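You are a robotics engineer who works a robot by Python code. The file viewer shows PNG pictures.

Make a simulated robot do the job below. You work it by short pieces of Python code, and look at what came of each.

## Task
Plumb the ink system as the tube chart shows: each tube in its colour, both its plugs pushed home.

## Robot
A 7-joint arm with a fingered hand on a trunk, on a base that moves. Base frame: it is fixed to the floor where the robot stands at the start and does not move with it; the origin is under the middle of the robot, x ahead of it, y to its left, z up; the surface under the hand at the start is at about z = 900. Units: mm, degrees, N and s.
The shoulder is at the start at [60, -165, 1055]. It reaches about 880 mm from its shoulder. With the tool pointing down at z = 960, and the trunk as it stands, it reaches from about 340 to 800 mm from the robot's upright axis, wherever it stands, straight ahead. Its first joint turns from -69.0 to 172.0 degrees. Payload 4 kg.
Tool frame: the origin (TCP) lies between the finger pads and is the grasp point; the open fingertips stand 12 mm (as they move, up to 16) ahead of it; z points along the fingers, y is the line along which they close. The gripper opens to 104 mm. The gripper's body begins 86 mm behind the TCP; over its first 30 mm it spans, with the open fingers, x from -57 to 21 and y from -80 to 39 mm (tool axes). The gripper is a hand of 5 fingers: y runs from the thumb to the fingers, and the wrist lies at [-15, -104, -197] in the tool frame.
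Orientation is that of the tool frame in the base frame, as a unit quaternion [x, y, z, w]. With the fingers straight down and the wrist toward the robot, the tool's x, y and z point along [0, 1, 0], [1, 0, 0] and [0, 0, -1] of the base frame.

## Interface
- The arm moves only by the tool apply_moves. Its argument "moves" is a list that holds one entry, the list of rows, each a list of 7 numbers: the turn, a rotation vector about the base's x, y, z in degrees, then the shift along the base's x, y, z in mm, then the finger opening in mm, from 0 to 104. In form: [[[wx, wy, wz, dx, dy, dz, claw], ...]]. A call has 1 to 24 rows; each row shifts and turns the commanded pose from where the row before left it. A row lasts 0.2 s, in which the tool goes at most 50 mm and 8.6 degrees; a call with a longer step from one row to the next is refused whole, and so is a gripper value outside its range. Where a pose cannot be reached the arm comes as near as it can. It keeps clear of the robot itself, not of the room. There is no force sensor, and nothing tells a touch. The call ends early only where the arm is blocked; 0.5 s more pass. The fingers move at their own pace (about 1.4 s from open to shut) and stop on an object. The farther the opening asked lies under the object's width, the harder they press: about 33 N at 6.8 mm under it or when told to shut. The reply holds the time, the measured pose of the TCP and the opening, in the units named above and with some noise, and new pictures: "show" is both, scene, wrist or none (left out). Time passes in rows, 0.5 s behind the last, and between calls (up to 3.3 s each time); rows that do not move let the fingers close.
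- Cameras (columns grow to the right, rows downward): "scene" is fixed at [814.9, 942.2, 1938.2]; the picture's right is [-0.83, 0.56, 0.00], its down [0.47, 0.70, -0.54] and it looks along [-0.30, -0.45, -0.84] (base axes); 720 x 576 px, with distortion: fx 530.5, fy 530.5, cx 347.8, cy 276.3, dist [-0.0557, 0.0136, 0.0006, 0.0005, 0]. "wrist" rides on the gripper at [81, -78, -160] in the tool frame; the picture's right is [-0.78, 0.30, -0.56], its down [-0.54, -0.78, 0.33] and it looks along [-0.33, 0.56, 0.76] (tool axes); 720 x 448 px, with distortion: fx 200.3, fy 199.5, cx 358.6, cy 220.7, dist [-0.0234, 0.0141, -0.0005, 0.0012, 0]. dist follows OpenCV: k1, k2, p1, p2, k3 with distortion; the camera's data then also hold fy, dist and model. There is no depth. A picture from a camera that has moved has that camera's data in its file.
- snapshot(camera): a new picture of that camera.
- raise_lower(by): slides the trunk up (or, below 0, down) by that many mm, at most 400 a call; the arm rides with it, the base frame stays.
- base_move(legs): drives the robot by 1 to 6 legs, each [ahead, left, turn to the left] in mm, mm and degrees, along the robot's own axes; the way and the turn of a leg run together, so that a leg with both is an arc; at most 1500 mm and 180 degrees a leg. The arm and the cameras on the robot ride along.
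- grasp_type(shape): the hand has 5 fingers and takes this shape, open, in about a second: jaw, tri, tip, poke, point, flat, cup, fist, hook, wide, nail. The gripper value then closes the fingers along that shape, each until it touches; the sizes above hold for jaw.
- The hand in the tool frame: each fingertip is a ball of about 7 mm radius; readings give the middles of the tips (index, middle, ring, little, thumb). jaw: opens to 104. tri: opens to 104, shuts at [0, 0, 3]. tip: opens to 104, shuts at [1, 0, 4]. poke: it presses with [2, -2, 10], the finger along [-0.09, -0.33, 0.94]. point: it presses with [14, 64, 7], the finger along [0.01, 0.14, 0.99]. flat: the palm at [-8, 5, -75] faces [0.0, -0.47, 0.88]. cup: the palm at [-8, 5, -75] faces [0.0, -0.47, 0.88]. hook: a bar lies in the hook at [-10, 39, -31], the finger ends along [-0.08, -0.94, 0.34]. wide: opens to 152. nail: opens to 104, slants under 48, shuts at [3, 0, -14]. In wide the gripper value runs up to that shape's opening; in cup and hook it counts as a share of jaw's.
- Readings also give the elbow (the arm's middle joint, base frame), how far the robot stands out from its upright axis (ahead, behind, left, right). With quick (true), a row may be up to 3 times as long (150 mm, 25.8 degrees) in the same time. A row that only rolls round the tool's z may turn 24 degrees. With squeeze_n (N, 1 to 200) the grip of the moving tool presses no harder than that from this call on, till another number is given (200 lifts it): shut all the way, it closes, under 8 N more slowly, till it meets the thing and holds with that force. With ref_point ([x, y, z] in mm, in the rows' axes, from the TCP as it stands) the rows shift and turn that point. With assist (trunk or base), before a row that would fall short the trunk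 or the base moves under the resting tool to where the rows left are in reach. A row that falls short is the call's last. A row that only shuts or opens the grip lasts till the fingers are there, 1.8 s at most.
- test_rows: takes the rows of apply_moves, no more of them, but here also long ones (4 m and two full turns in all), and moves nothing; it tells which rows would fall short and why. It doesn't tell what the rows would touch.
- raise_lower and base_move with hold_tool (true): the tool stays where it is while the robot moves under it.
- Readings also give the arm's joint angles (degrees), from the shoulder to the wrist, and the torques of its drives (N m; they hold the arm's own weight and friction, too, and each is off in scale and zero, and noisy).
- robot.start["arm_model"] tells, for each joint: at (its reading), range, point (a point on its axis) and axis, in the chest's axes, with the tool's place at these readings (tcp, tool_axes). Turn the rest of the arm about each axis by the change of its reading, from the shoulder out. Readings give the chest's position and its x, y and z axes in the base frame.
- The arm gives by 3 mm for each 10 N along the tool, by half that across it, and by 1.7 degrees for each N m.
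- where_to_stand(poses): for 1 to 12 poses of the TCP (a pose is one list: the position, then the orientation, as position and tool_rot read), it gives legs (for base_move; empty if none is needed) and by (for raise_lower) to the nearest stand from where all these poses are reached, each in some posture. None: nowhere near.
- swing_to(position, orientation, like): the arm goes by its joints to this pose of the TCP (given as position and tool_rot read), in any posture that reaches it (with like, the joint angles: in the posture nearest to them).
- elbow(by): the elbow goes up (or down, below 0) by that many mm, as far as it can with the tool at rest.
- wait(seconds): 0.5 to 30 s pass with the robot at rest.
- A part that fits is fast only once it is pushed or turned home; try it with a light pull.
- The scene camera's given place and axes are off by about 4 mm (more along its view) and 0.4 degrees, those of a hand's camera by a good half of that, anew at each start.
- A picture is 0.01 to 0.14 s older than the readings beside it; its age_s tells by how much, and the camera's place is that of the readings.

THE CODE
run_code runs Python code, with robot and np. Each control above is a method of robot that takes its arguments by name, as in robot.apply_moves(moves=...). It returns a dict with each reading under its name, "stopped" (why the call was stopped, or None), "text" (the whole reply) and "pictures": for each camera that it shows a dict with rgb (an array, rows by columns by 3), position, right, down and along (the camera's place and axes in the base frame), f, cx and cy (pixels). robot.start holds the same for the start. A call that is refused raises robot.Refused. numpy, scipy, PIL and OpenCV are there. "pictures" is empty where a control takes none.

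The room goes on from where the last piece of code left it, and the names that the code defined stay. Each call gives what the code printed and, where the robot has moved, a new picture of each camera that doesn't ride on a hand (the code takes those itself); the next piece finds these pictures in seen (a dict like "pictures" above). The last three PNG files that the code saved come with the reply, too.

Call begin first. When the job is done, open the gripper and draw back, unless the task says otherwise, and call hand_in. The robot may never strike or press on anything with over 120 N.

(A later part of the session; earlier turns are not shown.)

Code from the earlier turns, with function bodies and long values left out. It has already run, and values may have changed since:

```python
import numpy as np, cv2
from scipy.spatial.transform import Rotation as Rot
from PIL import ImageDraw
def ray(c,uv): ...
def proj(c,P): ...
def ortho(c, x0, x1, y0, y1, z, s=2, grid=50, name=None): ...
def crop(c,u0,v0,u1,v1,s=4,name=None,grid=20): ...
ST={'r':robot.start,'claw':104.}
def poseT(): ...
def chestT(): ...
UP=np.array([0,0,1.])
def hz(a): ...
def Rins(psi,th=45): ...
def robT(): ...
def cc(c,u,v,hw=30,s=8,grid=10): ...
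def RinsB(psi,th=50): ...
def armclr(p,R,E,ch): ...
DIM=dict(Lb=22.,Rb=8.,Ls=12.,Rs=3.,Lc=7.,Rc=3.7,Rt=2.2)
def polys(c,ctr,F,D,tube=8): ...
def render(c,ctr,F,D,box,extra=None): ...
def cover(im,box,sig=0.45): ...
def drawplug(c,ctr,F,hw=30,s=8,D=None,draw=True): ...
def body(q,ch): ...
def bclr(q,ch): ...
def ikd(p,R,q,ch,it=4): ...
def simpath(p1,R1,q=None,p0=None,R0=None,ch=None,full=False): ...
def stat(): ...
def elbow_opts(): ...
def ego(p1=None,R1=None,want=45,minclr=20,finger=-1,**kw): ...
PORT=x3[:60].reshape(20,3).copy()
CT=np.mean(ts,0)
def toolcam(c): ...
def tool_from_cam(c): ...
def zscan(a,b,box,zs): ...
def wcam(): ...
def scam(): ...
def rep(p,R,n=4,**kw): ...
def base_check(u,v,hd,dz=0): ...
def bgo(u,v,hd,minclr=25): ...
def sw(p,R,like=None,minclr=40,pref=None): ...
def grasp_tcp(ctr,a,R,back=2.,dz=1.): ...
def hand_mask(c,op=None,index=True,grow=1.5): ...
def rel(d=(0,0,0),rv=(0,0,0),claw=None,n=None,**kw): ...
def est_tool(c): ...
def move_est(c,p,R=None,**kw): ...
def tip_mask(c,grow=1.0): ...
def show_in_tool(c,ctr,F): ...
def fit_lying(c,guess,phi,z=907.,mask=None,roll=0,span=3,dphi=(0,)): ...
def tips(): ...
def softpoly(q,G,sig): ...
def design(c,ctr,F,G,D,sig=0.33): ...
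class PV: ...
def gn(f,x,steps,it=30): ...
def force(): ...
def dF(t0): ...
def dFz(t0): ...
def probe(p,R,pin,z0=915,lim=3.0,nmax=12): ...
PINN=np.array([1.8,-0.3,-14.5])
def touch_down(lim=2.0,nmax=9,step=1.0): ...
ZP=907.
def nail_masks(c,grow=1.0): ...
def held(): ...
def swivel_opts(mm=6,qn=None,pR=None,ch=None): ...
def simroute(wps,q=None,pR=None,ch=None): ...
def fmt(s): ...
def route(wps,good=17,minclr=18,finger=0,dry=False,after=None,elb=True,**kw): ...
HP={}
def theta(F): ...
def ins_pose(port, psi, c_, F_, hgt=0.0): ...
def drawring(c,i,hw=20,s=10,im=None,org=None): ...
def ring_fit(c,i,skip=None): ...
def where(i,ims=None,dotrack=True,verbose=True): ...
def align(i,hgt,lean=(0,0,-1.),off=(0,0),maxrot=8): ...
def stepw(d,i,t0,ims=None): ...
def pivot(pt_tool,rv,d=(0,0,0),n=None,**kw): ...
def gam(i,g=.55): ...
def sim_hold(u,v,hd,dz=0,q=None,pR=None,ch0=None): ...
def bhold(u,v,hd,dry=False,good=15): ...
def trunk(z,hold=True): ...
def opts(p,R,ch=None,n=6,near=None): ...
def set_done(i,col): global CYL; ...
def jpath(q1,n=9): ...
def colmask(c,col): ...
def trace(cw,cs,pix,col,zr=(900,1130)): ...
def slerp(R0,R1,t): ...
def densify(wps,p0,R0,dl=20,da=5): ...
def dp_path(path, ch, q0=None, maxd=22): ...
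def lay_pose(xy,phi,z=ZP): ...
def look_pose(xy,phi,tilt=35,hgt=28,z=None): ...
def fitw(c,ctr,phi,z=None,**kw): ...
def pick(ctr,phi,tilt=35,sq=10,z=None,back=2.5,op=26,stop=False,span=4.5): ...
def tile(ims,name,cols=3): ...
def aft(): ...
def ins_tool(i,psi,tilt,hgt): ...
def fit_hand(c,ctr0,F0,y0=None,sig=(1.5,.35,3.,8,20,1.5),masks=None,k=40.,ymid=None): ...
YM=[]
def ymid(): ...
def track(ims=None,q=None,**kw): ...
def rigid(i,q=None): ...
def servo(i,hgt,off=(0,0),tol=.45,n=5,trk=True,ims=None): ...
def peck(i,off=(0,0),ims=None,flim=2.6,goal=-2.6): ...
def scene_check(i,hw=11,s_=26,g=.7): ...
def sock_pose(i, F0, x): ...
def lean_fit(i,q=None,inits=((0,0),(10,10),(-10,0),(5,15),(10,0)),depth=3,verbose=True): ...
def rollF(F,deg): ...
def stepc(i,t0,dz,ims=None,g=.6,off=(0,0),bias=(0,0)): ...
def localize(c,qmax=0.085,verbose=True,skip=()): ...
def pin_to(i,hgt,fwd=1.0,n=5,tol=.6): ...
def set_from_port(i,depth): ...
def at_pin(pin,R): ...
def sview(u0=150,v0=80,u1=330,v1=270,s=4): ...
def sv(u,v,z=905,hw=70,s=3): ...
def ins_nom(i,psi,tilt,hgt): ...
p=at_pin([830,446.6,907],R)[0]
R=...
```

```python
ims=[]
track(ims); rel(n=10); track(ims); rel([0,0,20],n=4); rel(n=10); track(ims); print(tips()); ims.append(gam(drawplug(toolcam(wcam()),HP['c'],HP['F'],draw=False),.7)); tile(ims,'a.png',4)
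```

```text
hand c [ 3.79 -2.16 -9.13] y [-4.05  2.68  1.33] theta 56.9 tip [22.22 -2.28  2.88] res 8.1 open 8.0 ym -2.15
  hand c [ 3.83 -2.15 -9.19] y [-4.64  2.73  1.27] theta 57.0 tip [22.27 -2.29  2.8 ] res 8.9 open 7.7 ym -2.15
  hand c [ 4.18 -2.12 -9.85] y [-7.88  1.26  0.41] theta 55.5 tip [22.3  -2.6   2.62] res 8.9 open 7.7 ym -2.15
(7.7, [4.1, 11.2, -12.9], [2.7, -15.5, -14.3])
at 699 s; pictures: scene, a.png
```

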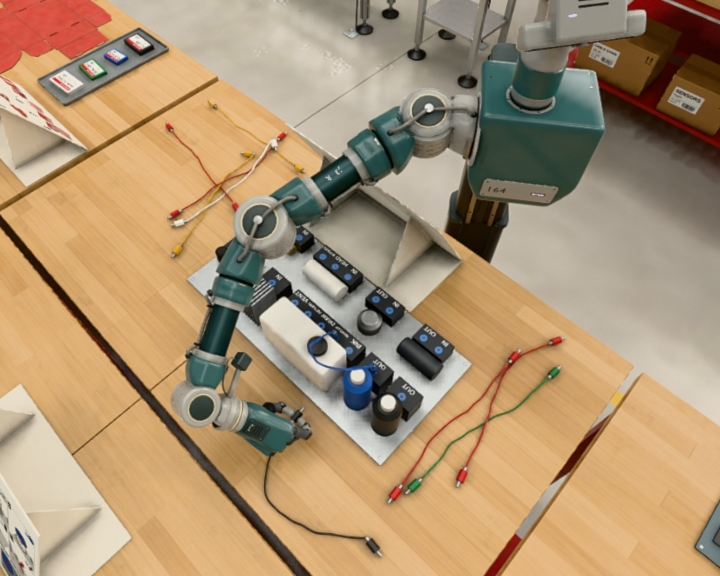

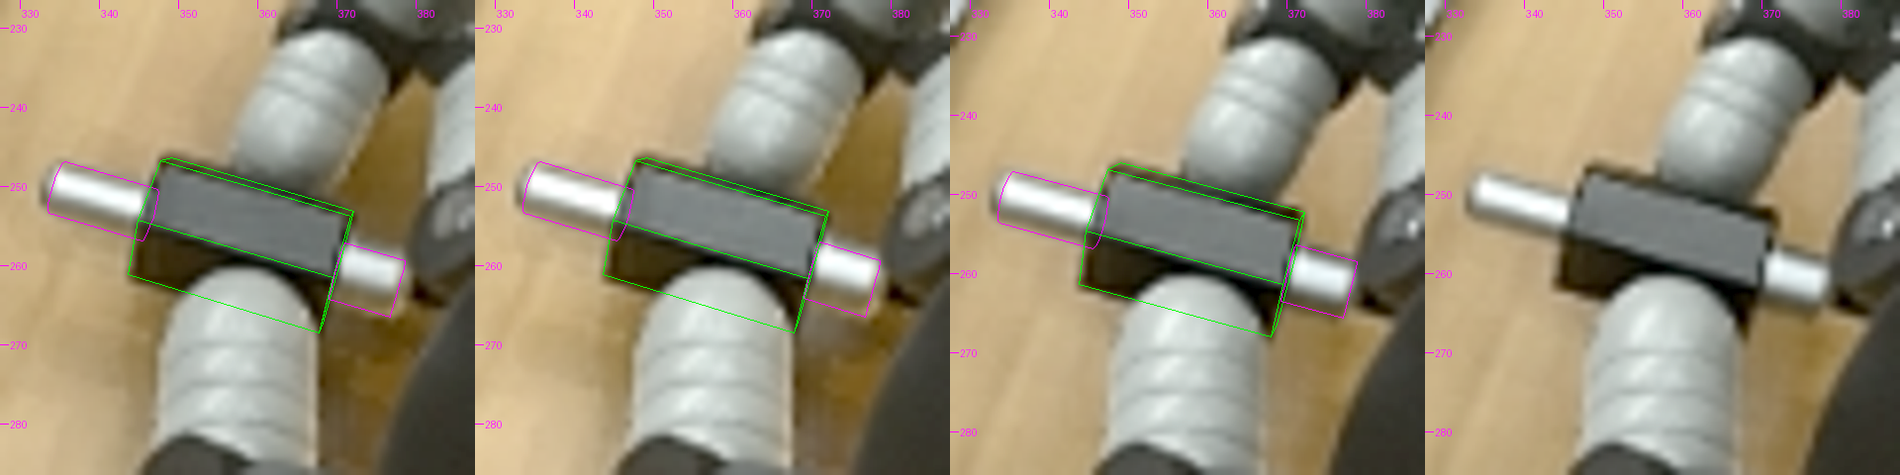

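```python
wps=[at_pin([840,440,1010],Rins(170,35)),at_pin([870,400,1050],Rins(145,35)),at_pin([880,385,1060],Rins(135,35))]
s=route(wps,dry=True); ims=[]
if s['score']>10:
    route(wps,step=15,after=lambda:ims.append(sv(880,560,hw=110,s=2)))
    s_=scam(); ims.append(ortho(s_,760,1000,560,820,907,2,50,'b.png')); tile(ims[:3],'a.png',4); print(tips())
```

```text
0 q[ 73.  82. -88.  76. 140. -54. -27.] clr 56 fing 68 marg 22 j6 54 err 0.0 score 23.0
t 703.9 tcp [ 873.94  388.13 1045.7 ] q [ 72.  82. -86.  76. 140. -54. -27.] elb [ 603.   98. 1281.] open 8.2 clr [ 72. 112.] chest [ 221.  436. 1301.]
(8.2, [4.3, 10.4, -12.7], [3.2, -14.9, -14.2])
at 704 s; pictures: scene, b.png, a.png
```

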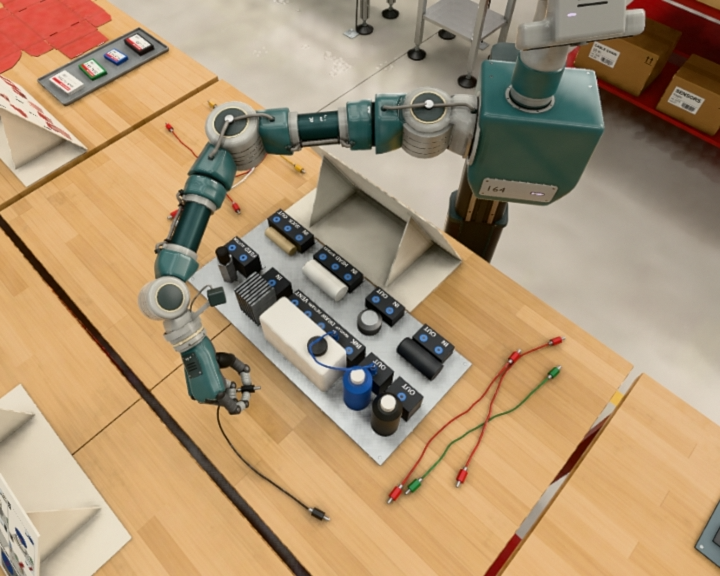

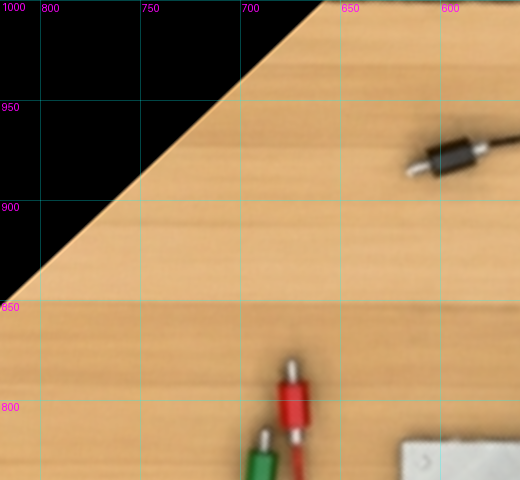

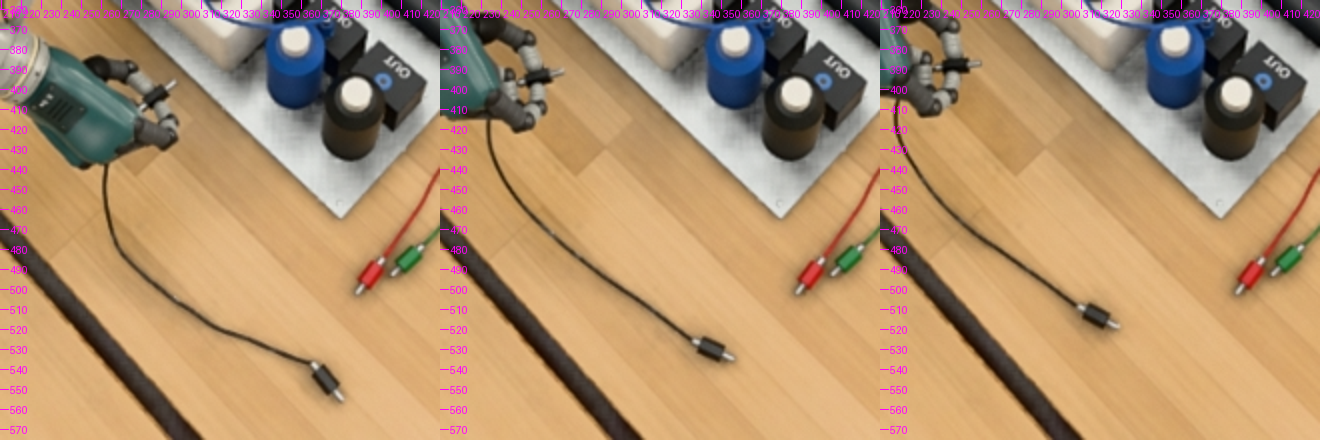

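```python
ok=route([at_pin([865,470,1090],Rins(105,35))],step=20)
if ok: ok=trunk(1400)
if ok: ok=bhold(210,340,25)
Ra=Rins(105,35); Rb=RinsB(20,57)
wps=[at_pin([810,540,1110],slerp(Ra,Rb,.35)),at_pin([740,585,1110],slerp(Ra,Rb,.7)),at_pin([668,572,1075],Rb),ins_tool(0,20,57,25)]
route(wps,dry=True); track()
```

```text
t 706.0 tcp [ 861.42  478.07 1079.  ] q [ 76.  85. -87. 105.  82. -31.  54.] elb [ 591.   87. 1290.] open 8.3 clr [ 74. 114.] chest [ 221.  435. 1300.]
base [206.5 329.3  24.4] tool moved [-0.29 -1.78  1.  ]
t 712.5 tcp [ 862.31  475.11 1079.9 ] q [ 72.  52. -92.  89.  58. -26.  75.] elb [ 637.   67. 1326.] open 7.2 clr [151. 114.] chest [ 215.  331. 1398.]
0 q[  69.   34. -116.  110.  -22.  -45.   34.] clr 71 fing 17 marg 27 j6 27 err 0.0 score 23.3
  hand c [ 3.7  -2.04 -7.45] y [-3.04 16.57  2.92] theta 70.8 tip [24.47 -1.52 -0.23] res 11.1 open 7.2 ym -2.0
at 712 s; pictures: scene
```

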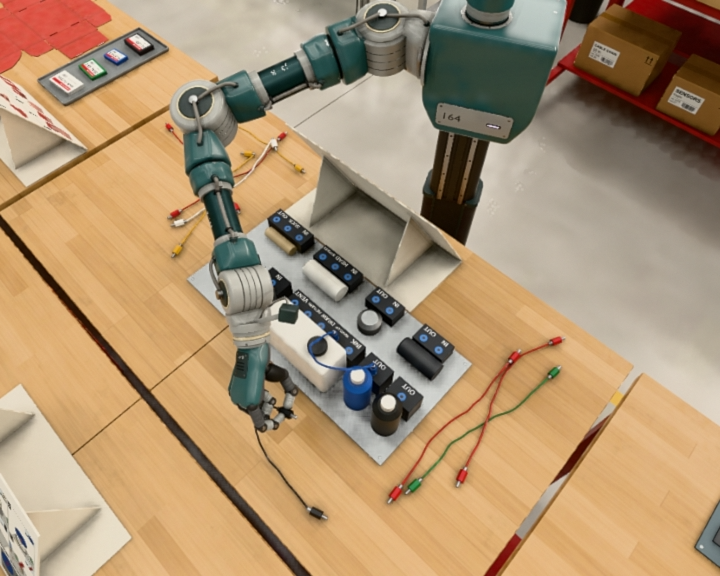

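```python
q=wcam(); ims=[]; ym=ymid()
for p0,rl in ((0,0),(0,-20),(12,-10)):
    c_,F_,y,rs=fit_hand(q,HP['c0'],HP['F0'],np.array([0,0,0,rl,p0,2.]),ymid=ym,sig=(3,.35,3.,20,30,3)); print(c_,y,theta(F_),c_+22*F_[:,0],rs)
    ims.append(gam(drawplug(toolcam(q),c_,F_),.7))
ims.append(gam(drawplug(toolcam(q),c_,F_,draw=False),.7))
tile(ims,'a.png',4); print(tips())
```

```text
[ 3.8  -2.04 -7.44] [ 1.25  0.64  2.44 -2.13 13.32  4.53] 67.56428020300373 [24.11 -0.92  0.95] 11.057756793113606
[ 3.81 -2.04 -7.43] [ 1.26  0.64  2.45 -2.02 13.36  4.51] 67.59874405783728 [24.12 -0.92  0.95] 11.117189179138567
[ 3.78 -2.03 -7.41] [ 1.25  0.65  2.48 -2.11 13.2   4.63] 67.4506112542953 [24.07 -0.88  1.02] 11.115754525490507
(7.2, [3.3, 10.0, -13.0], [3.5, -13.7, -14.8])
at 712 s; pictures: a.png
```

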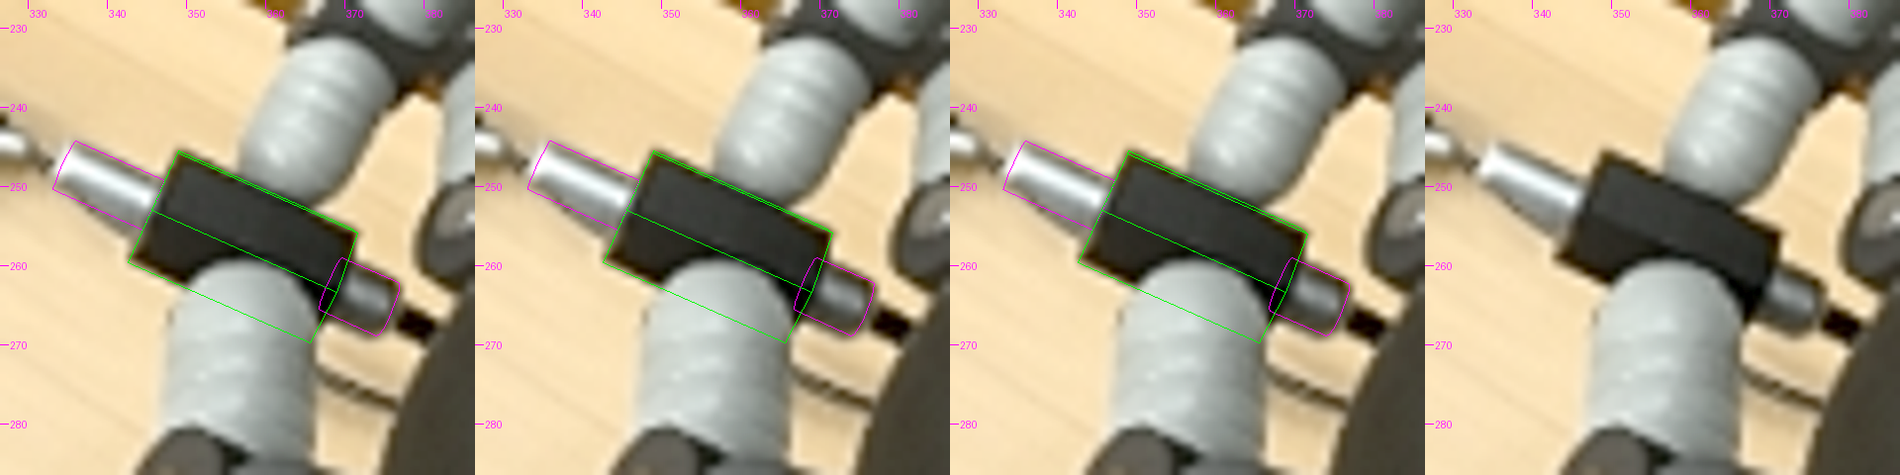

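```python
ims=[]
route([at_pin([850,470,940],Rins(120,35))],step=25)
for k in range(3):
    track(ims); print(tips()); rel(n=15)
track(ims); tile(ims,'a.png',4)
```

```text
t 716.1 tcp [849.14 475.73 927.1 ] q [ 52.  40. -81.  62. 112. -20.  -2.] elb [ 617.  116. 1234.] open 7.2 clr [61. 34.] chest [ 217.  331. 1398.]
  hand c [ 3.36 -1.94 -7.15] y [-3.95 17.36  2.06] theta 71.6 tip [24.23 -1.76 -0.21] res 8.3 open 7.2 ym -1.92
(7.2, [3.3, 10.0, -13.0], [3.1, -13.5, -14.9])
  hand c [ 3.26 -1.89 -6.71] y [-3.82 17.08  2.19] theta 71.3 tip [24.1  -1.66  0.33] res 8.6 open 6.8 ym -1.85
(6.8, [3.3, 10.0, -13.0], [2.8, -13.9, -14.4])
  hand c [ 3.26 -1.89 -6.71] y [-3.87 16.97  2.25] theta 71.2 tip [24.09 -1.64  0.37] res 8.7 open 6.8 ym -1.85
(6.8, [3.3, 10.0, -13.0], [2.8, -13.9, -14.4])
  hand c [ 3.26 -1.89 -6.71] y [-3.89 17.05  2.18] theta 71.3 tip [24.1  -1.66  0.34] res 8.9 open 6.8 ym -1.85
at 725 s; pictures: scene, a.png
```

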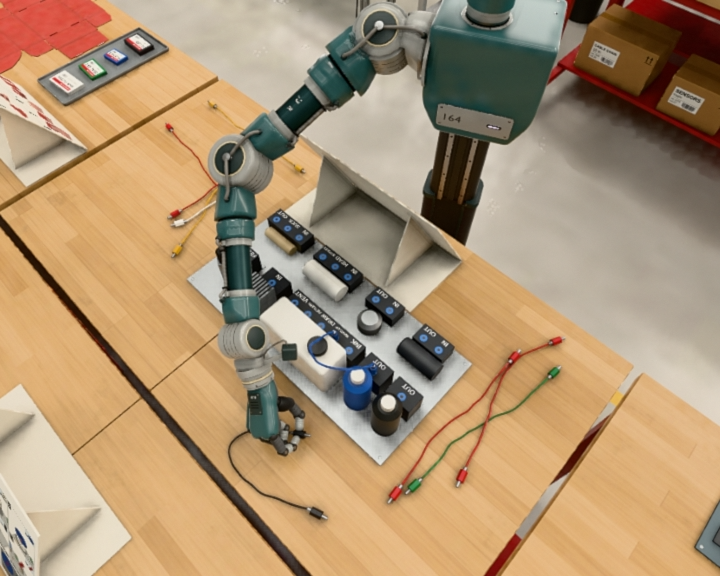

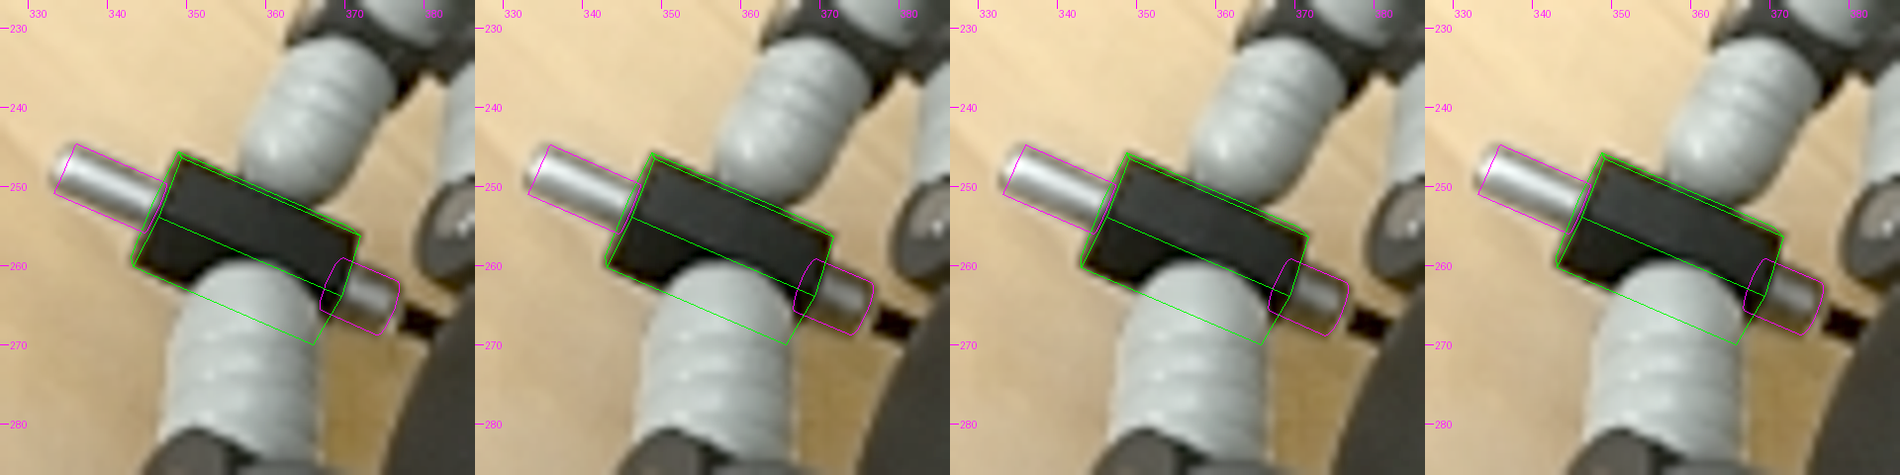

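```python
ok=route([at_pin([850,465,1000],Rins(135,35))],step=25) and bhold(215,440,35) and trunk(1300)
if ok:
    ok=route([at_pin([832,445,935],Rins(168,35))],step=20)
def lay_down(ims=None,z=ZP):
    p,R=est_tool(wcam()); rel([0,0,-(p+R@PINN)[2]+z+13],n=3); t0=force()[0]
    for k in range(9):
        rel([0,0,-1.3]); f=dFz(t0)
        if f>1.8: break
    p,R=est_tool(wcam()); print('down at',(p+R@PINN).round(1),round(f,1))
    rel(claw=16,n=2); rel(claw=26,n=1); rel([0,0,14],claw=36); c=wcam()
    if ims is not None: ims.append(cc(c,360,255,36,6))
    h=R[:,0]; ph=np.degrees(np.arctan2(h[1],h[0])); ctr,F,x,rs=fitw(c,np.r_[(p+R@PINN)[:2],z]+3*hz(ph),ph+5,z,span=6,dphi=(-20,-10,0,10,20)); print(x,rs)
    if ims is not None: ims.append(drawplug(c,ctr,F,36,6))
    return ctr,x[2]
if ok:
    ims=[]; last=lay_down(ims); tile(ims,'a.png',2)
```

```text
t 726.6 tcp [843.98 470.4  986.5 ] q [ 56.  41. -75.  61. 119. -39. -18.] elb [ 625.  113. 1252.] open 7.2 clr [110.  64.] chest [ 217.  331. 1399.]
base [218.7 443.5  35.5] tool moved [0.38 1.76 0.7 ]
t 731.1 tcp [844.37 472.16 987.2 ] q [ 37.  68. -61.  73. 134. -39. -32.] elb [ 621.  147. 1286.] open 7.1 clr [117.  64.] chest [ 224.  442. 1398.]
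t 735.8 tcp [825.99 449.35 920.1 ] q [ 48.  60. -61.  56. 129. -76. -53.] elb [ 647.  196. 1182.] open 7.1 clr [42. 28.] chest [ 224.  442. 1299.]
down at [832.6 445.9 913.3] 4.0
[826.61 443.06 148.93 -21.28] 7.944729954432694
at 744 s; pictures: scene, a.png
```

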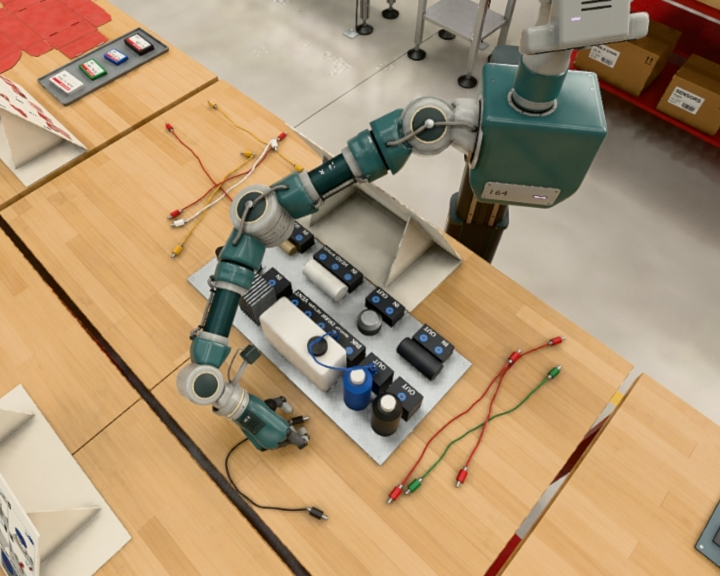

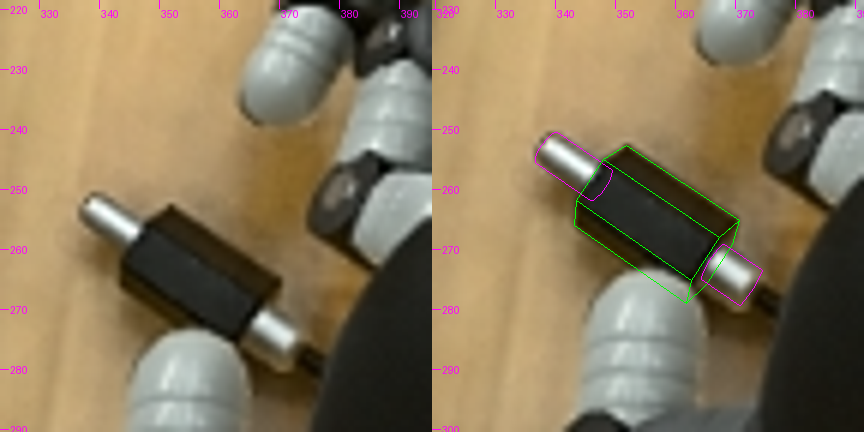

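```python
def pick(ctr,phi,tilt=34,sq=10,z=None,back=4,op=26,stop=False,span=4.5,roll=None):
    ims=[]; z=ZP if z is None else z; YM.clear()
    def hand(x):
        rho=(x[3]+45)%60-45
        rl=float(np.clip(30+rho-3.5-13,0,9)) if roll is None else roll
        return Rot.from_rotvec(hz(x[2])*rl,degrees=True).as_matrix()@Rins(x[2],tilt),rl
    c=wcam(); ctr,F,x,rs=fitw(c,ctr,phi,z,span=span,dphi=(-6,0,6)); print('fit1',x,round(rs,1)); ims.append(drawplug(c,ctr,F,36,6))
    R,rl=hand(x); g=ctr-back*F[:,0]-R@PINN
    move_est(c,g+[0,0,22],R,claw=op); rel(); move_est(wcam(),g+[0,0,10+rl*.2],R); c=wcam()
    ctr,F,x,rs=fitw(c,ctr,x[2],z,span=3,dphi=(-6,0,6)); print('fit2',x,round(rs,1)); ims.append(drawplug(c,ctr,F,36,6))
    HP['last']=(ctr,x[2])
    if stop or rs>14: tile(ims,'pk.png'); return False
    R,rl=hand(x); g=ctr-back*F[:,0]-R@PINN
    move_est(c,g+[0,0,7.5+rl*.3],R); rel([0,0,-1.5]); L=touch_down(2.2,9); c=wcam(); p,Rr=est_tool(c); print('roll',round(rl),'touch',np.array(L),'pin',p+Rr@PINN)
    ctr,F,x,rs=fitw(c,ctr,x[2],z,span=1.5); p,Rr=tool_from_cam(c); c0,F0=Rr.T@(ctr-p),Rr.T@F; print('fit3',x,round(rs,1),'in tool',c0)
    rel(claw=0,squeeze_n=sq); rel(n=2); print(tips())
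    rel([0,0,12],n=3); rel(); g1=wcam(); YM.clear(); ym=ymid(); c0[1]=ym
    o=[fit_hand(g1,c0,F0,np.array([0,0,0,r0,0,0.]),sig=(2,.35,2.5,25,8,4),ymid=ym) for r0 in (0,-20,20)]; c_,F_,y,rs=min(o,key=lambda t:t[3])
    HP.update(c0=c_,F0=F_,y=None,g1=None,c=c_,F=F_,tip=c_+22*F_[:,0]); print(tips()); grip_report(); print('  res',[round(t[3],1) for t in o])
    ims.append(gam(drawplug(toolcam(g1),c_,F_,27,8),.7)); ims.append(gam(drawplug(toolcam(g1),c_,F_,27,8,draw=False),.7)); tile(ims,'pk.png',4)
    return held()
def grip_report():
    c_,F_=HP['c'],HP['F']; a=F_[:,0]; e=c_-np.array([3.2,c_[1],-14.2]); n=np.cross(a,[0,1.,0]); n/=np.linalg.norm(n)
    rho=np.degrees(np.arctan2(F_[:,1]@n,F_[:,1]@np.cross(n,a)))
    print('  grip: along',round(e@a,1),'shallow',round(e@n,1),'theta',round(theta(F_),1),'yaw',round(np.degrees(np.arcsin(a[1])),1),'off flats',round(rho%60-30))
rel([0,0,10]); print(pick(*last)); stat()
```

```text
fit1 [828.01 445.76 149.36   9.16] 8.4
fit2 [825.9  442.65 149.5  -22.66] 9.0
roll 0 touch [ 0.4 -0.   0.6  0.2  1.1  1.9  4.5] pin [828.96 441.44 907.25]
fit3 [824.38 440.63 147.13  -9.48] 9.7 in tool [  4.4   -3.2  -12.34]
(10.3, [4.1, 11.4, -14.9], [2.7, -14.5, -15.2])
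(9.7, [4.4, 11.2, -14.0], [2.2, -13.7, -14.7])
  grip: along 2.6 shallow 2.4 theta 58.5 yaw 4.7 off flats 16
  res [np.float64(8.1), np.float64(8.1), np.float64(8.2)]
True
t 756.6 tcp [824.57 445.67 903.8 ] q [ 38.  69. -59.  71. 134. -53. -42.] elb [ 621.  146. 1192.] open 9.7 clr [42. 11.] chest [ 225.  442. 1298.]
at 757 s; pictures: scene, pk.png
```

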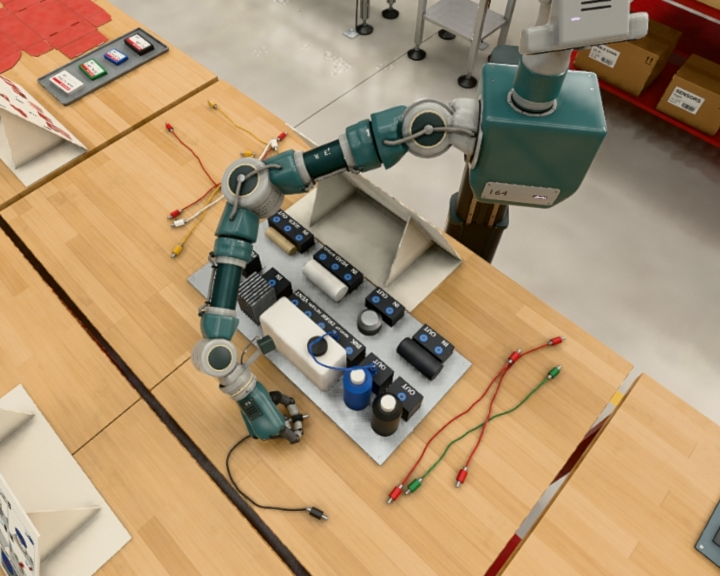

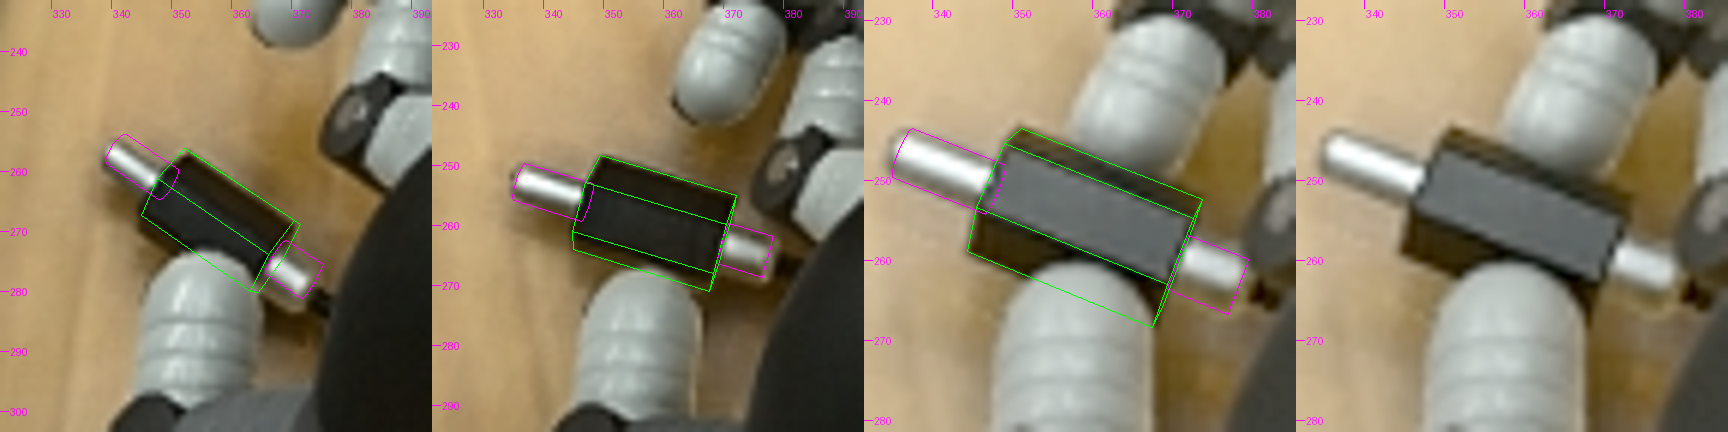

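```python
def trk(ims=None,sig=(2,.35,3,20,20,3)):
    q=wcam(); ym=ymid(); y=HP['y'] if HP.get('y') is not None else np.zeros(6)
    o=[fit_hand(q,HP['c0'],HP['F0'],y+np.array([0,0,0,r0,0,0.]),sig=sig,ymid=ym) for r0 in (0,-15,15)]; c_,F_,y,rs=min(o,key=lambda t:t[3])
    HP.update(c=c_,F=F_,y=y,tip=c_+22*F_[:,0]); grip_report(); print('     tip',HP['tip'],'res',round(rs,1),'open',ST['r']['opening'])
    if ims is not None: ims.append(gam(drawplug(toolcam(q),c_,F_,27,8),.7))
    return q
ims=[]
ok=route([at_pin([840,470,1000],Rins(135,35)),at_pin([850,500,1060],Rins(110,35))],step=20); trk(ims)
ok=ok and trunk(1400) and bhold(210,340,25); trk(ims); tile(ims,'a.png',4)
```

```text
t 760.2 tcp [ 848.31  505.28 1047.2 ] q [ 51.  82. -64. 104.  82. -30.  49.] elb [ 604.  102. 1267.] open 9.7 clr [65. 89.] chest [ 225.  441. 1298.]
  grip: along 2.5 shallow 2.1 theta 58.3 yaw 4.4 off flats 12
     tip [22.9   0.42  0.44] res 10.9 open 9.7
base [210.  341.9  25.2] tool moved [-1.43  1.44  0.8 ]
t 766.6 tcp [ 846.44  506.1  1046.8 ] q [ 55.  47. -71.  85.  63. -31.  55.] elb [ 621.   89. 1267.] open 9.4 clr [116.  89.] chest [ 216.  339. 1403.]
  grip: along 2.1 shallow 1.6 theta 58.1 yaw 2.6 off flats 11
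     tip [22.8  -0.84 -0.11] res 11.7 open 9.4
at 767 s; pictures: scene, a.png
```

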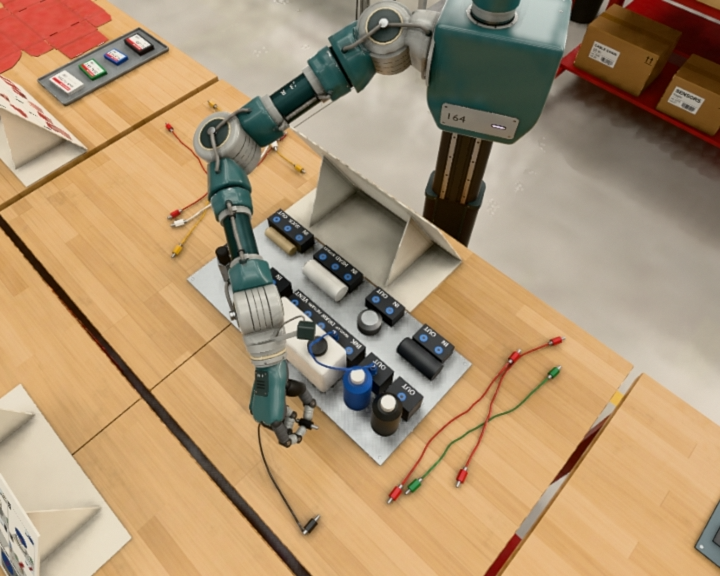

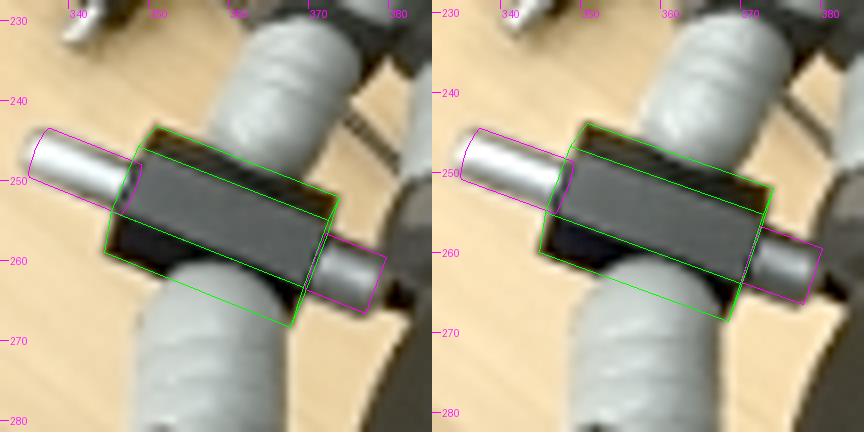

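```python
for ph in (0,20,40):
    print(ph); p,R=at_pin([880,590,907],Rins(ph,34)); rep(p,R,n=3,hds=(-20,0,25,35),vs=range(200,561,90),zs=(1260,1330,1400))
for psi in (-25,-15):
    p,R=ins_nom(2,psi,58,-8); print(psi); rep(p,R,n=3,hds=(-20,0,25),vs=range(0,561,70),zs=(1280,1340,1400))
```

```text
0
hand clr board 3.0 chart 372.0
  s 31 (210, 560, 1400, 35) [  66.   31. -117.   61. -130.   81.   11.] [ 666.  484. 1270.] clr 62
  s 30 (210, 560, 1400, 25) [  66.   17. -118.   51. -130.   80.    5.] [ 637.  486. 1258.] clr 58
  s 29 (210, 470, 1400, 35) [  65.   15. -117.   41. -123.   81.    5.] [ 638.  481. 1253.] clr 56
20
hand clr board 3.0 chart 324.0
  s 14 (210, 560, 1400, 35) [  70.   37. -125.   73. -142.   71.    9.] [ 675.  449. 1293.] clr 26
  s 14 (210, 560, 1400, 25) [  73.   23. -131.   66. -137.   68.    7.] [ 655.  457. 1293.] clr 26
  s 14 (210, 470, 1400, 35) [  73.   21. -133.   61. -128.   69.    8.] [ 664.  453. 1293.] clr 26
40
hand clr board -21.0 chart 289.0
  s -9 (210, 560, 1400, 25) [ 22.  26. -37.  74. -14. -63. 127.] [ 511.  366. 1119.] clr -19
  s -9 (210, 470, 1400, 35) [ 21.  22. -29.  71. -19. -68. 128.] [ 528.  349. 1109.] clr -19
  s -9 (210, 560, 1400, 35) [ 12.  33. -26.  81. -13. -64. 128.] [ 518.  360. 1120.] clr -19
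-25
hand clr board -2.0 chart 27.0
  s 15 (210, 350, 1400, 0) [  57.   17. -115.  105.  -19.  -79.   37.] [ 542.  105. 1214.] clr 28
  s 15 (210, 350, 1340, 0) [  69.   16. -118.  114.  -10.  -85.   40.] [ 574.  111. 1210.] clr 28
  s 15 (210, 140, 1400, 25) [ 48.   8. -95.  85. -16. -86.  32.] [ 572.   98. 1173.] clr 28
-15
hand clr board 1.0 chart 19.0
  s 14 (210, 210, 1400, 25) [ 40.  24. -88. 102. -25. -76.  24.] [ 568.   61. 1156.] clr 27
  s 14 (210, 140, 1400, 25) [ 44.  13. -90.  90. -21. -76.  25.] [ 569.   62. 1160.] clr 27
  s 14 (210, 280, 1400, 0) [  56.   11. -112.   99.  -19.  -69.   32.] [ 544.   71. 1205.] clr 27
at 767 s; pictures: none, as the robot has not moved
```

```python
Ra=poseT()[1]; Rb=RinsB(20,57)
wps=[at_pin([800,560,1100],slerp(Ra,Rb,.35)),at_pin([735,600,1105],slerp(Ra,Rb,.7)),at_pin([668,580,1070],Rb),ins_tool(0,20,57,25)]
s=route(wps,dry=True); ims=[]; im2=[]
if s['score']>10:
    route(wps,step=20,after=lambda:im2.append(sv(780,560,950,hw=110,s=2))); trk(ims); where(0,dotrack=False)
    tile(im2,'b.png',4); tile(ims+[gam(cc(wcam(),345,245,54,4),.7)],'a.png',4)
```

```text
0 q[ 53.  40. -97. 110. -19. -39.  17.] clr 69 fing 14 marg 28 j6 32 err 0.0 score 23.3
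t 776.3 tcp [ 676.41  574.49 1008.2 ] q [ 53.  40. -97. 110. -18. -40.  17.] elb [ 615.  127. 1236.] open 9.5 clr [71. 16.] chest [ 216.  340. 1404.]
  grip: along 2.3 shallow 0.9 theta 58.5 yaw 6.2 off flats 9
     tip [23.38  0.69 -0.75] res 12.8 open 9.5
  rings [0, 10] corr [ 0.27 -0.58  0.22 -0.    0.01 -0.02] rms 0.3
  tip-port [-4.23  0.43 24.68] axis [-0.07  0.09 -0.99]
at 777 s; pictures: scene, b.png, a.png
```

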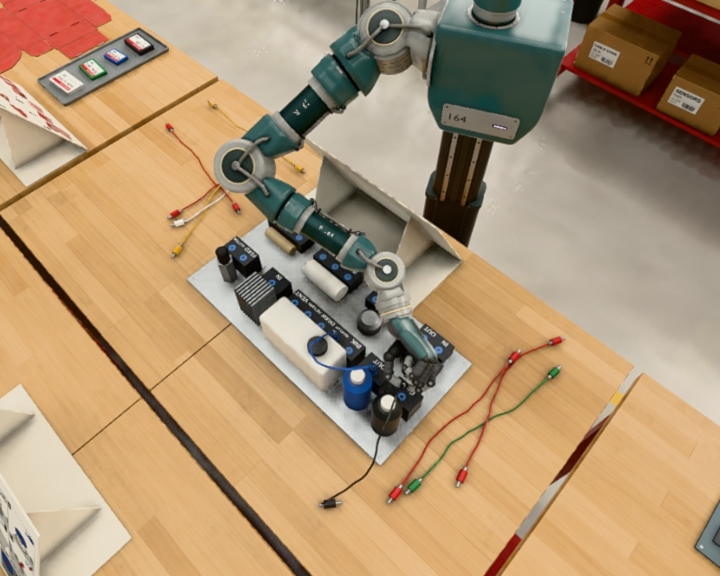

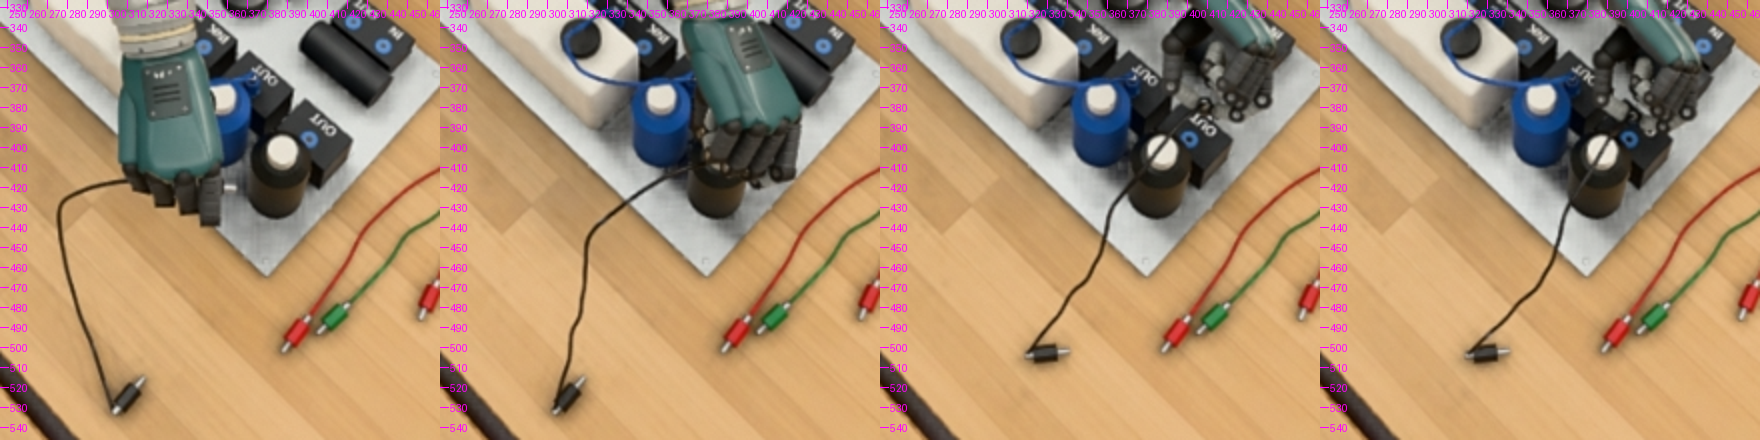

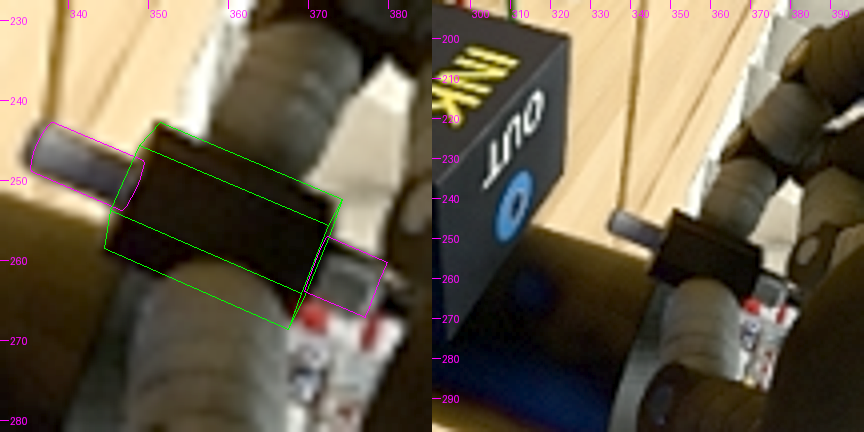

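```python
def level(i,frac=1.0,maxtilt=62):
    a=HP['R']@HP['F'][:,0]; rv=np.degrees(np.cross(a,-UP))*frac; R1=Rot.from_rotvec(rv,degrees=True).as_matrix()@HP['R']
    tl=np.degrees(np.arccos(-R1[2,2]))
    if tl>maxtilt:
        y=np.cross(UP,R1[:,2]); y/=np.linalg.norm(y); rv=rv+y*(tl-maxtilt)
    pivot(HP['tip'],rv); rigid(i); print('  level',rv.round(1),'axis',HP['R']@HP['F'][:,0],'tilt',round(np.degrees(np.arccos(-HP['R'][2,2])),1))
ims=[]
level(0,.8); servo(0,8,trk=False,tol=.8,n=3); trk(ims); print(rigid(0)); servo(0,4,trk=False,tol=.6,n=3)
s,im2=scene_check(0,hw=12,s_=18)
ims.append(gam(cc(HP['ql'],352,254,27,8),.6)); tile(ims+im2,'a.png',4)
```

```text
level [-4.1 -3.1  0. ] axis [-0.01  0.02 -1.  ] tilt 58.6
   servo [-2.85  0.99 24.19]
   servo [-0.45  0.81  8.12]
   servo [ 0.41 -0.83  8.52]
  grip: along 1.8 shallow -0.4 theta 59.1 yaw 4.6 off flats -29
     tip [23.82 -0.28 -2.34] res 10.9 open 9.2
[-0.77 -2.25  9.06]
   servo [-0.76 -2.27  9.06]
   servo [-1.13  0.96  3.17]
   servo [1.01 0.61 1.75]
los [0.71 0.7  0.  ] 1mm along los in scene px [0.04 0.51]
at 781 s; pictures: scene, a.png
```

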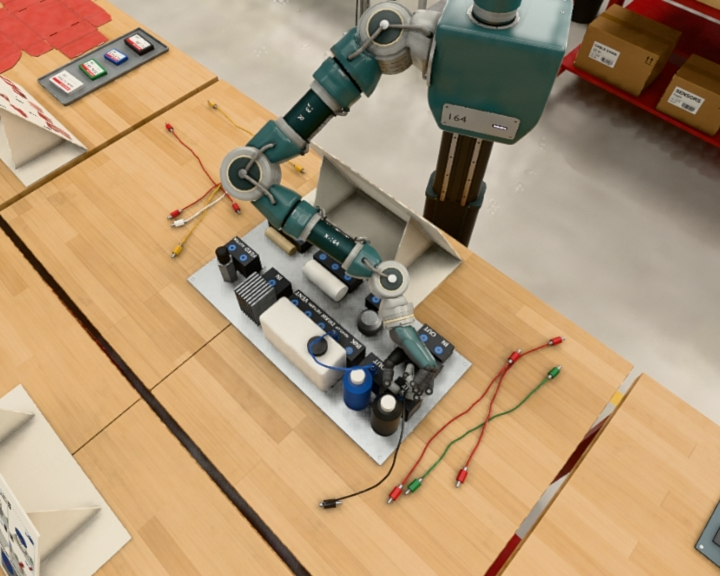

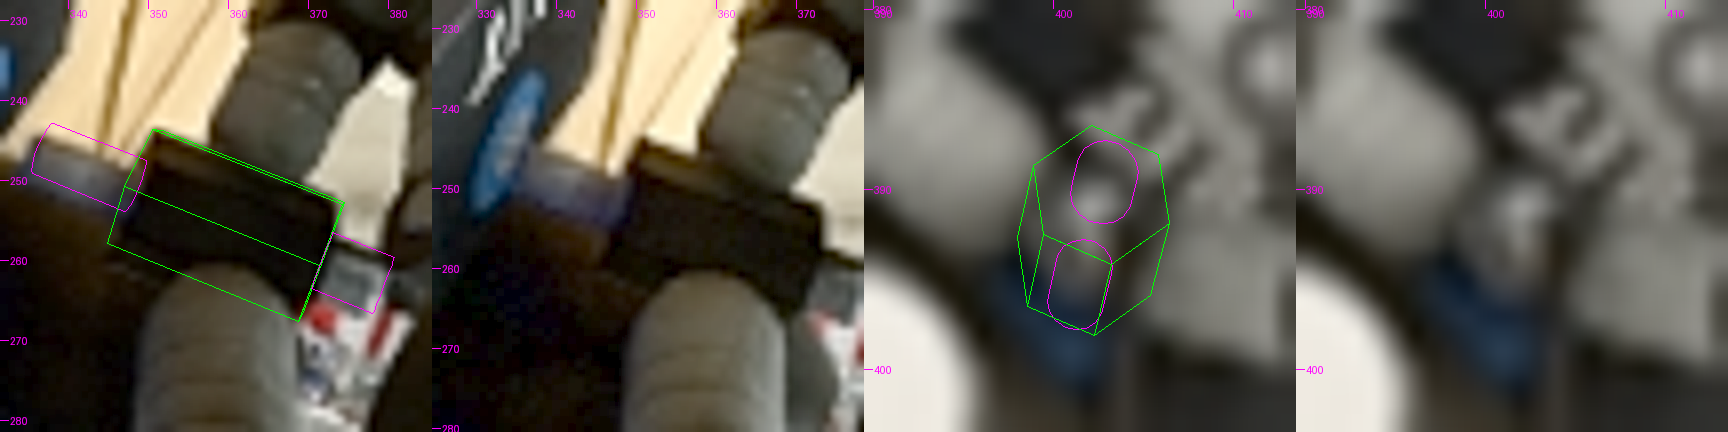

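```python
def set_tip(px,py,yaw=0.,body=None):
    tc=toolcam(HP['ql']['r'] and wcam()); ym=ymid()
    def hit(uv,y):
        r=ray(tc,np.array(uv,float)); r=r[1] if isinstance(r,tuple) else r; r=np.ravel(r); return CT+r*(y-CT[1])/r[1]
    tip=hit((px,py),ym+22*np.sin(np.radians(yaw)))
    c_=HP['c'] if body is None else hit(body,ym)
    a=tip-c_; print('  len',round(np.linalg.norm(a),1)); a/=np.linalg.norm(a); F=HP['F']; F=Rot.from_rotvec(np.cross(F[:,0],a)).as_matrix()@F
    HP.update(tip=tip,c=tip-22*a,F=F); grip_report(); print('  tip',tip)
set_tip(336.3,248.3,1,body=(360,256.7)); print(rigid(0))
def peck2(i,off=(0,0),ims=None,flim=4.5):
    off=np.array(off,float); servo(i,2.2,off,trk=False,tol=.6,n=4); t0=force()[0]; HP['t0']=t0; d=HP['d']; L=[]
    for k in range(14):
        e=np.clip((off-d[:2])*(.5 if d[2]>.8 else 0),-.6,.6); rel([e[0],e[1],-.8]); d=rigid(i); f=dFz(t0); L.append(np.r_[d,f])
        if f>flim or d[2]<-3.6: break
    print(np.array(L).round(1).tolist())
    if ims is not None: ims.append(gam(cc(HP['ql'],356,254,27,8),.55))
    return d,f
ims=[]; d,f=peck2(0,(0,0),ims); tile(ims,'a.png',4)
```

```text
  len 22.3
  grip: along 1.8 shallow 2.4 theta 61.0 yaw 1.0 off flats -29
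  tip [22.86 -1.58 -0.6 ]
[3.32 0.05 1.76]
   servo [3.32 0.05 1.76]
   servo [-0.1  -0.28  3.05]
[[-1.0, 0.1, 2.4, -0.0], [-0.3, -0.6, 2.7, -0.2], [-0.1, -1.4, 1.6, 0.4], [0.4, 0.3, 0.8, 0.8], [0.3, 0.1, 0.8, 1.1], [-0.4, -0.4, 0.5, 3.0], [0.4, 0.2, -0.3, 3.6], [0.4, 0.4, -0.6, 5.8]]
at 786 s; pictures: scene, a.png
```

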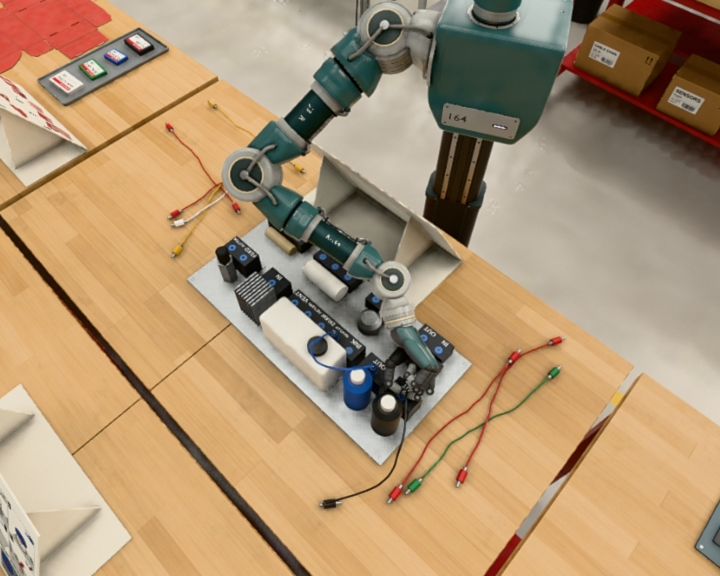

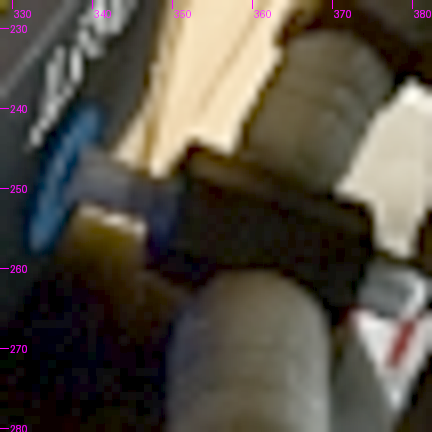

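```python
def ov(c,i,ctr,F,hw,s,center=None,g=.6,ring=True):
    uv=proj(c,ctr if center is None else center); u0=int(uv[0]-hw); v0=int(uv[1]-hw)
    im=gam(crop(c,u0,v0,u0+2*hw,v0+2*hw,s,grid=5 if hw<16 else 10),g); d=ImageDraw.Draw(im); px=lambda q:[tuple(x) for x in (q-[u0,v0]+.5)*s]
    if F is not None:
      for l,q in polys(c,ctr,F,DIM):
        if l in(9,10,12,13,14): continue
        d.polygon(px(cv2.convexHull(q.astype(np.float32))[:,0]),outline=(0,255,0) if l<8 else (255,0,255))
    if ring:
        t=np.arange(32)*np.pi/16
        for r in (8.1,3.2): d.polygon(px(proj(c,PORT[i]+r*np.c_[np.cos(t),np.sin(t),0*t])),outline=(255,255,0))
    return im
def savg(n=5):
    ss=[scam() for k in range(n)]; s=dict(ss[0]); s['rgb']=np.mean([k['rgb'] for k in ss],0).round().astype(np.uint8); return s
def both(i,name='a.png',extra=[]):
    rigid(i); p,R=HP['p'],HP['R']; c_=p+R@HP['c']; F_=R@HP['F']; ql=HP['ql']; s=savg(); print('d',HP['d'])
    tile([ov(ql,i,c_,F_,14,16,PORT[i]+5*UP),ov(ql,i,c_,None,14,16,PORT[i]+5*UP,ring=False),ov(s,i,c_,F_,11,20,PORT[i]+15*UP,.8),ov(s,i,c_,None,11,20,PORT[i]+15*UP,.8,ring=False)]+extra,name,4)
rel([0,0,2.2])
s0=dict(savg(1)); s0['rgb']=robot.start['pictures']['scene']['rgb']
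both(0,extra=[ov(s0,0,PORT[0],None,11,20,PORT[0]+15*UP,.8)])
```

```text
d [ 0.06  0.32 -0.24]
at 787 s; pictures: scene, a.png
```

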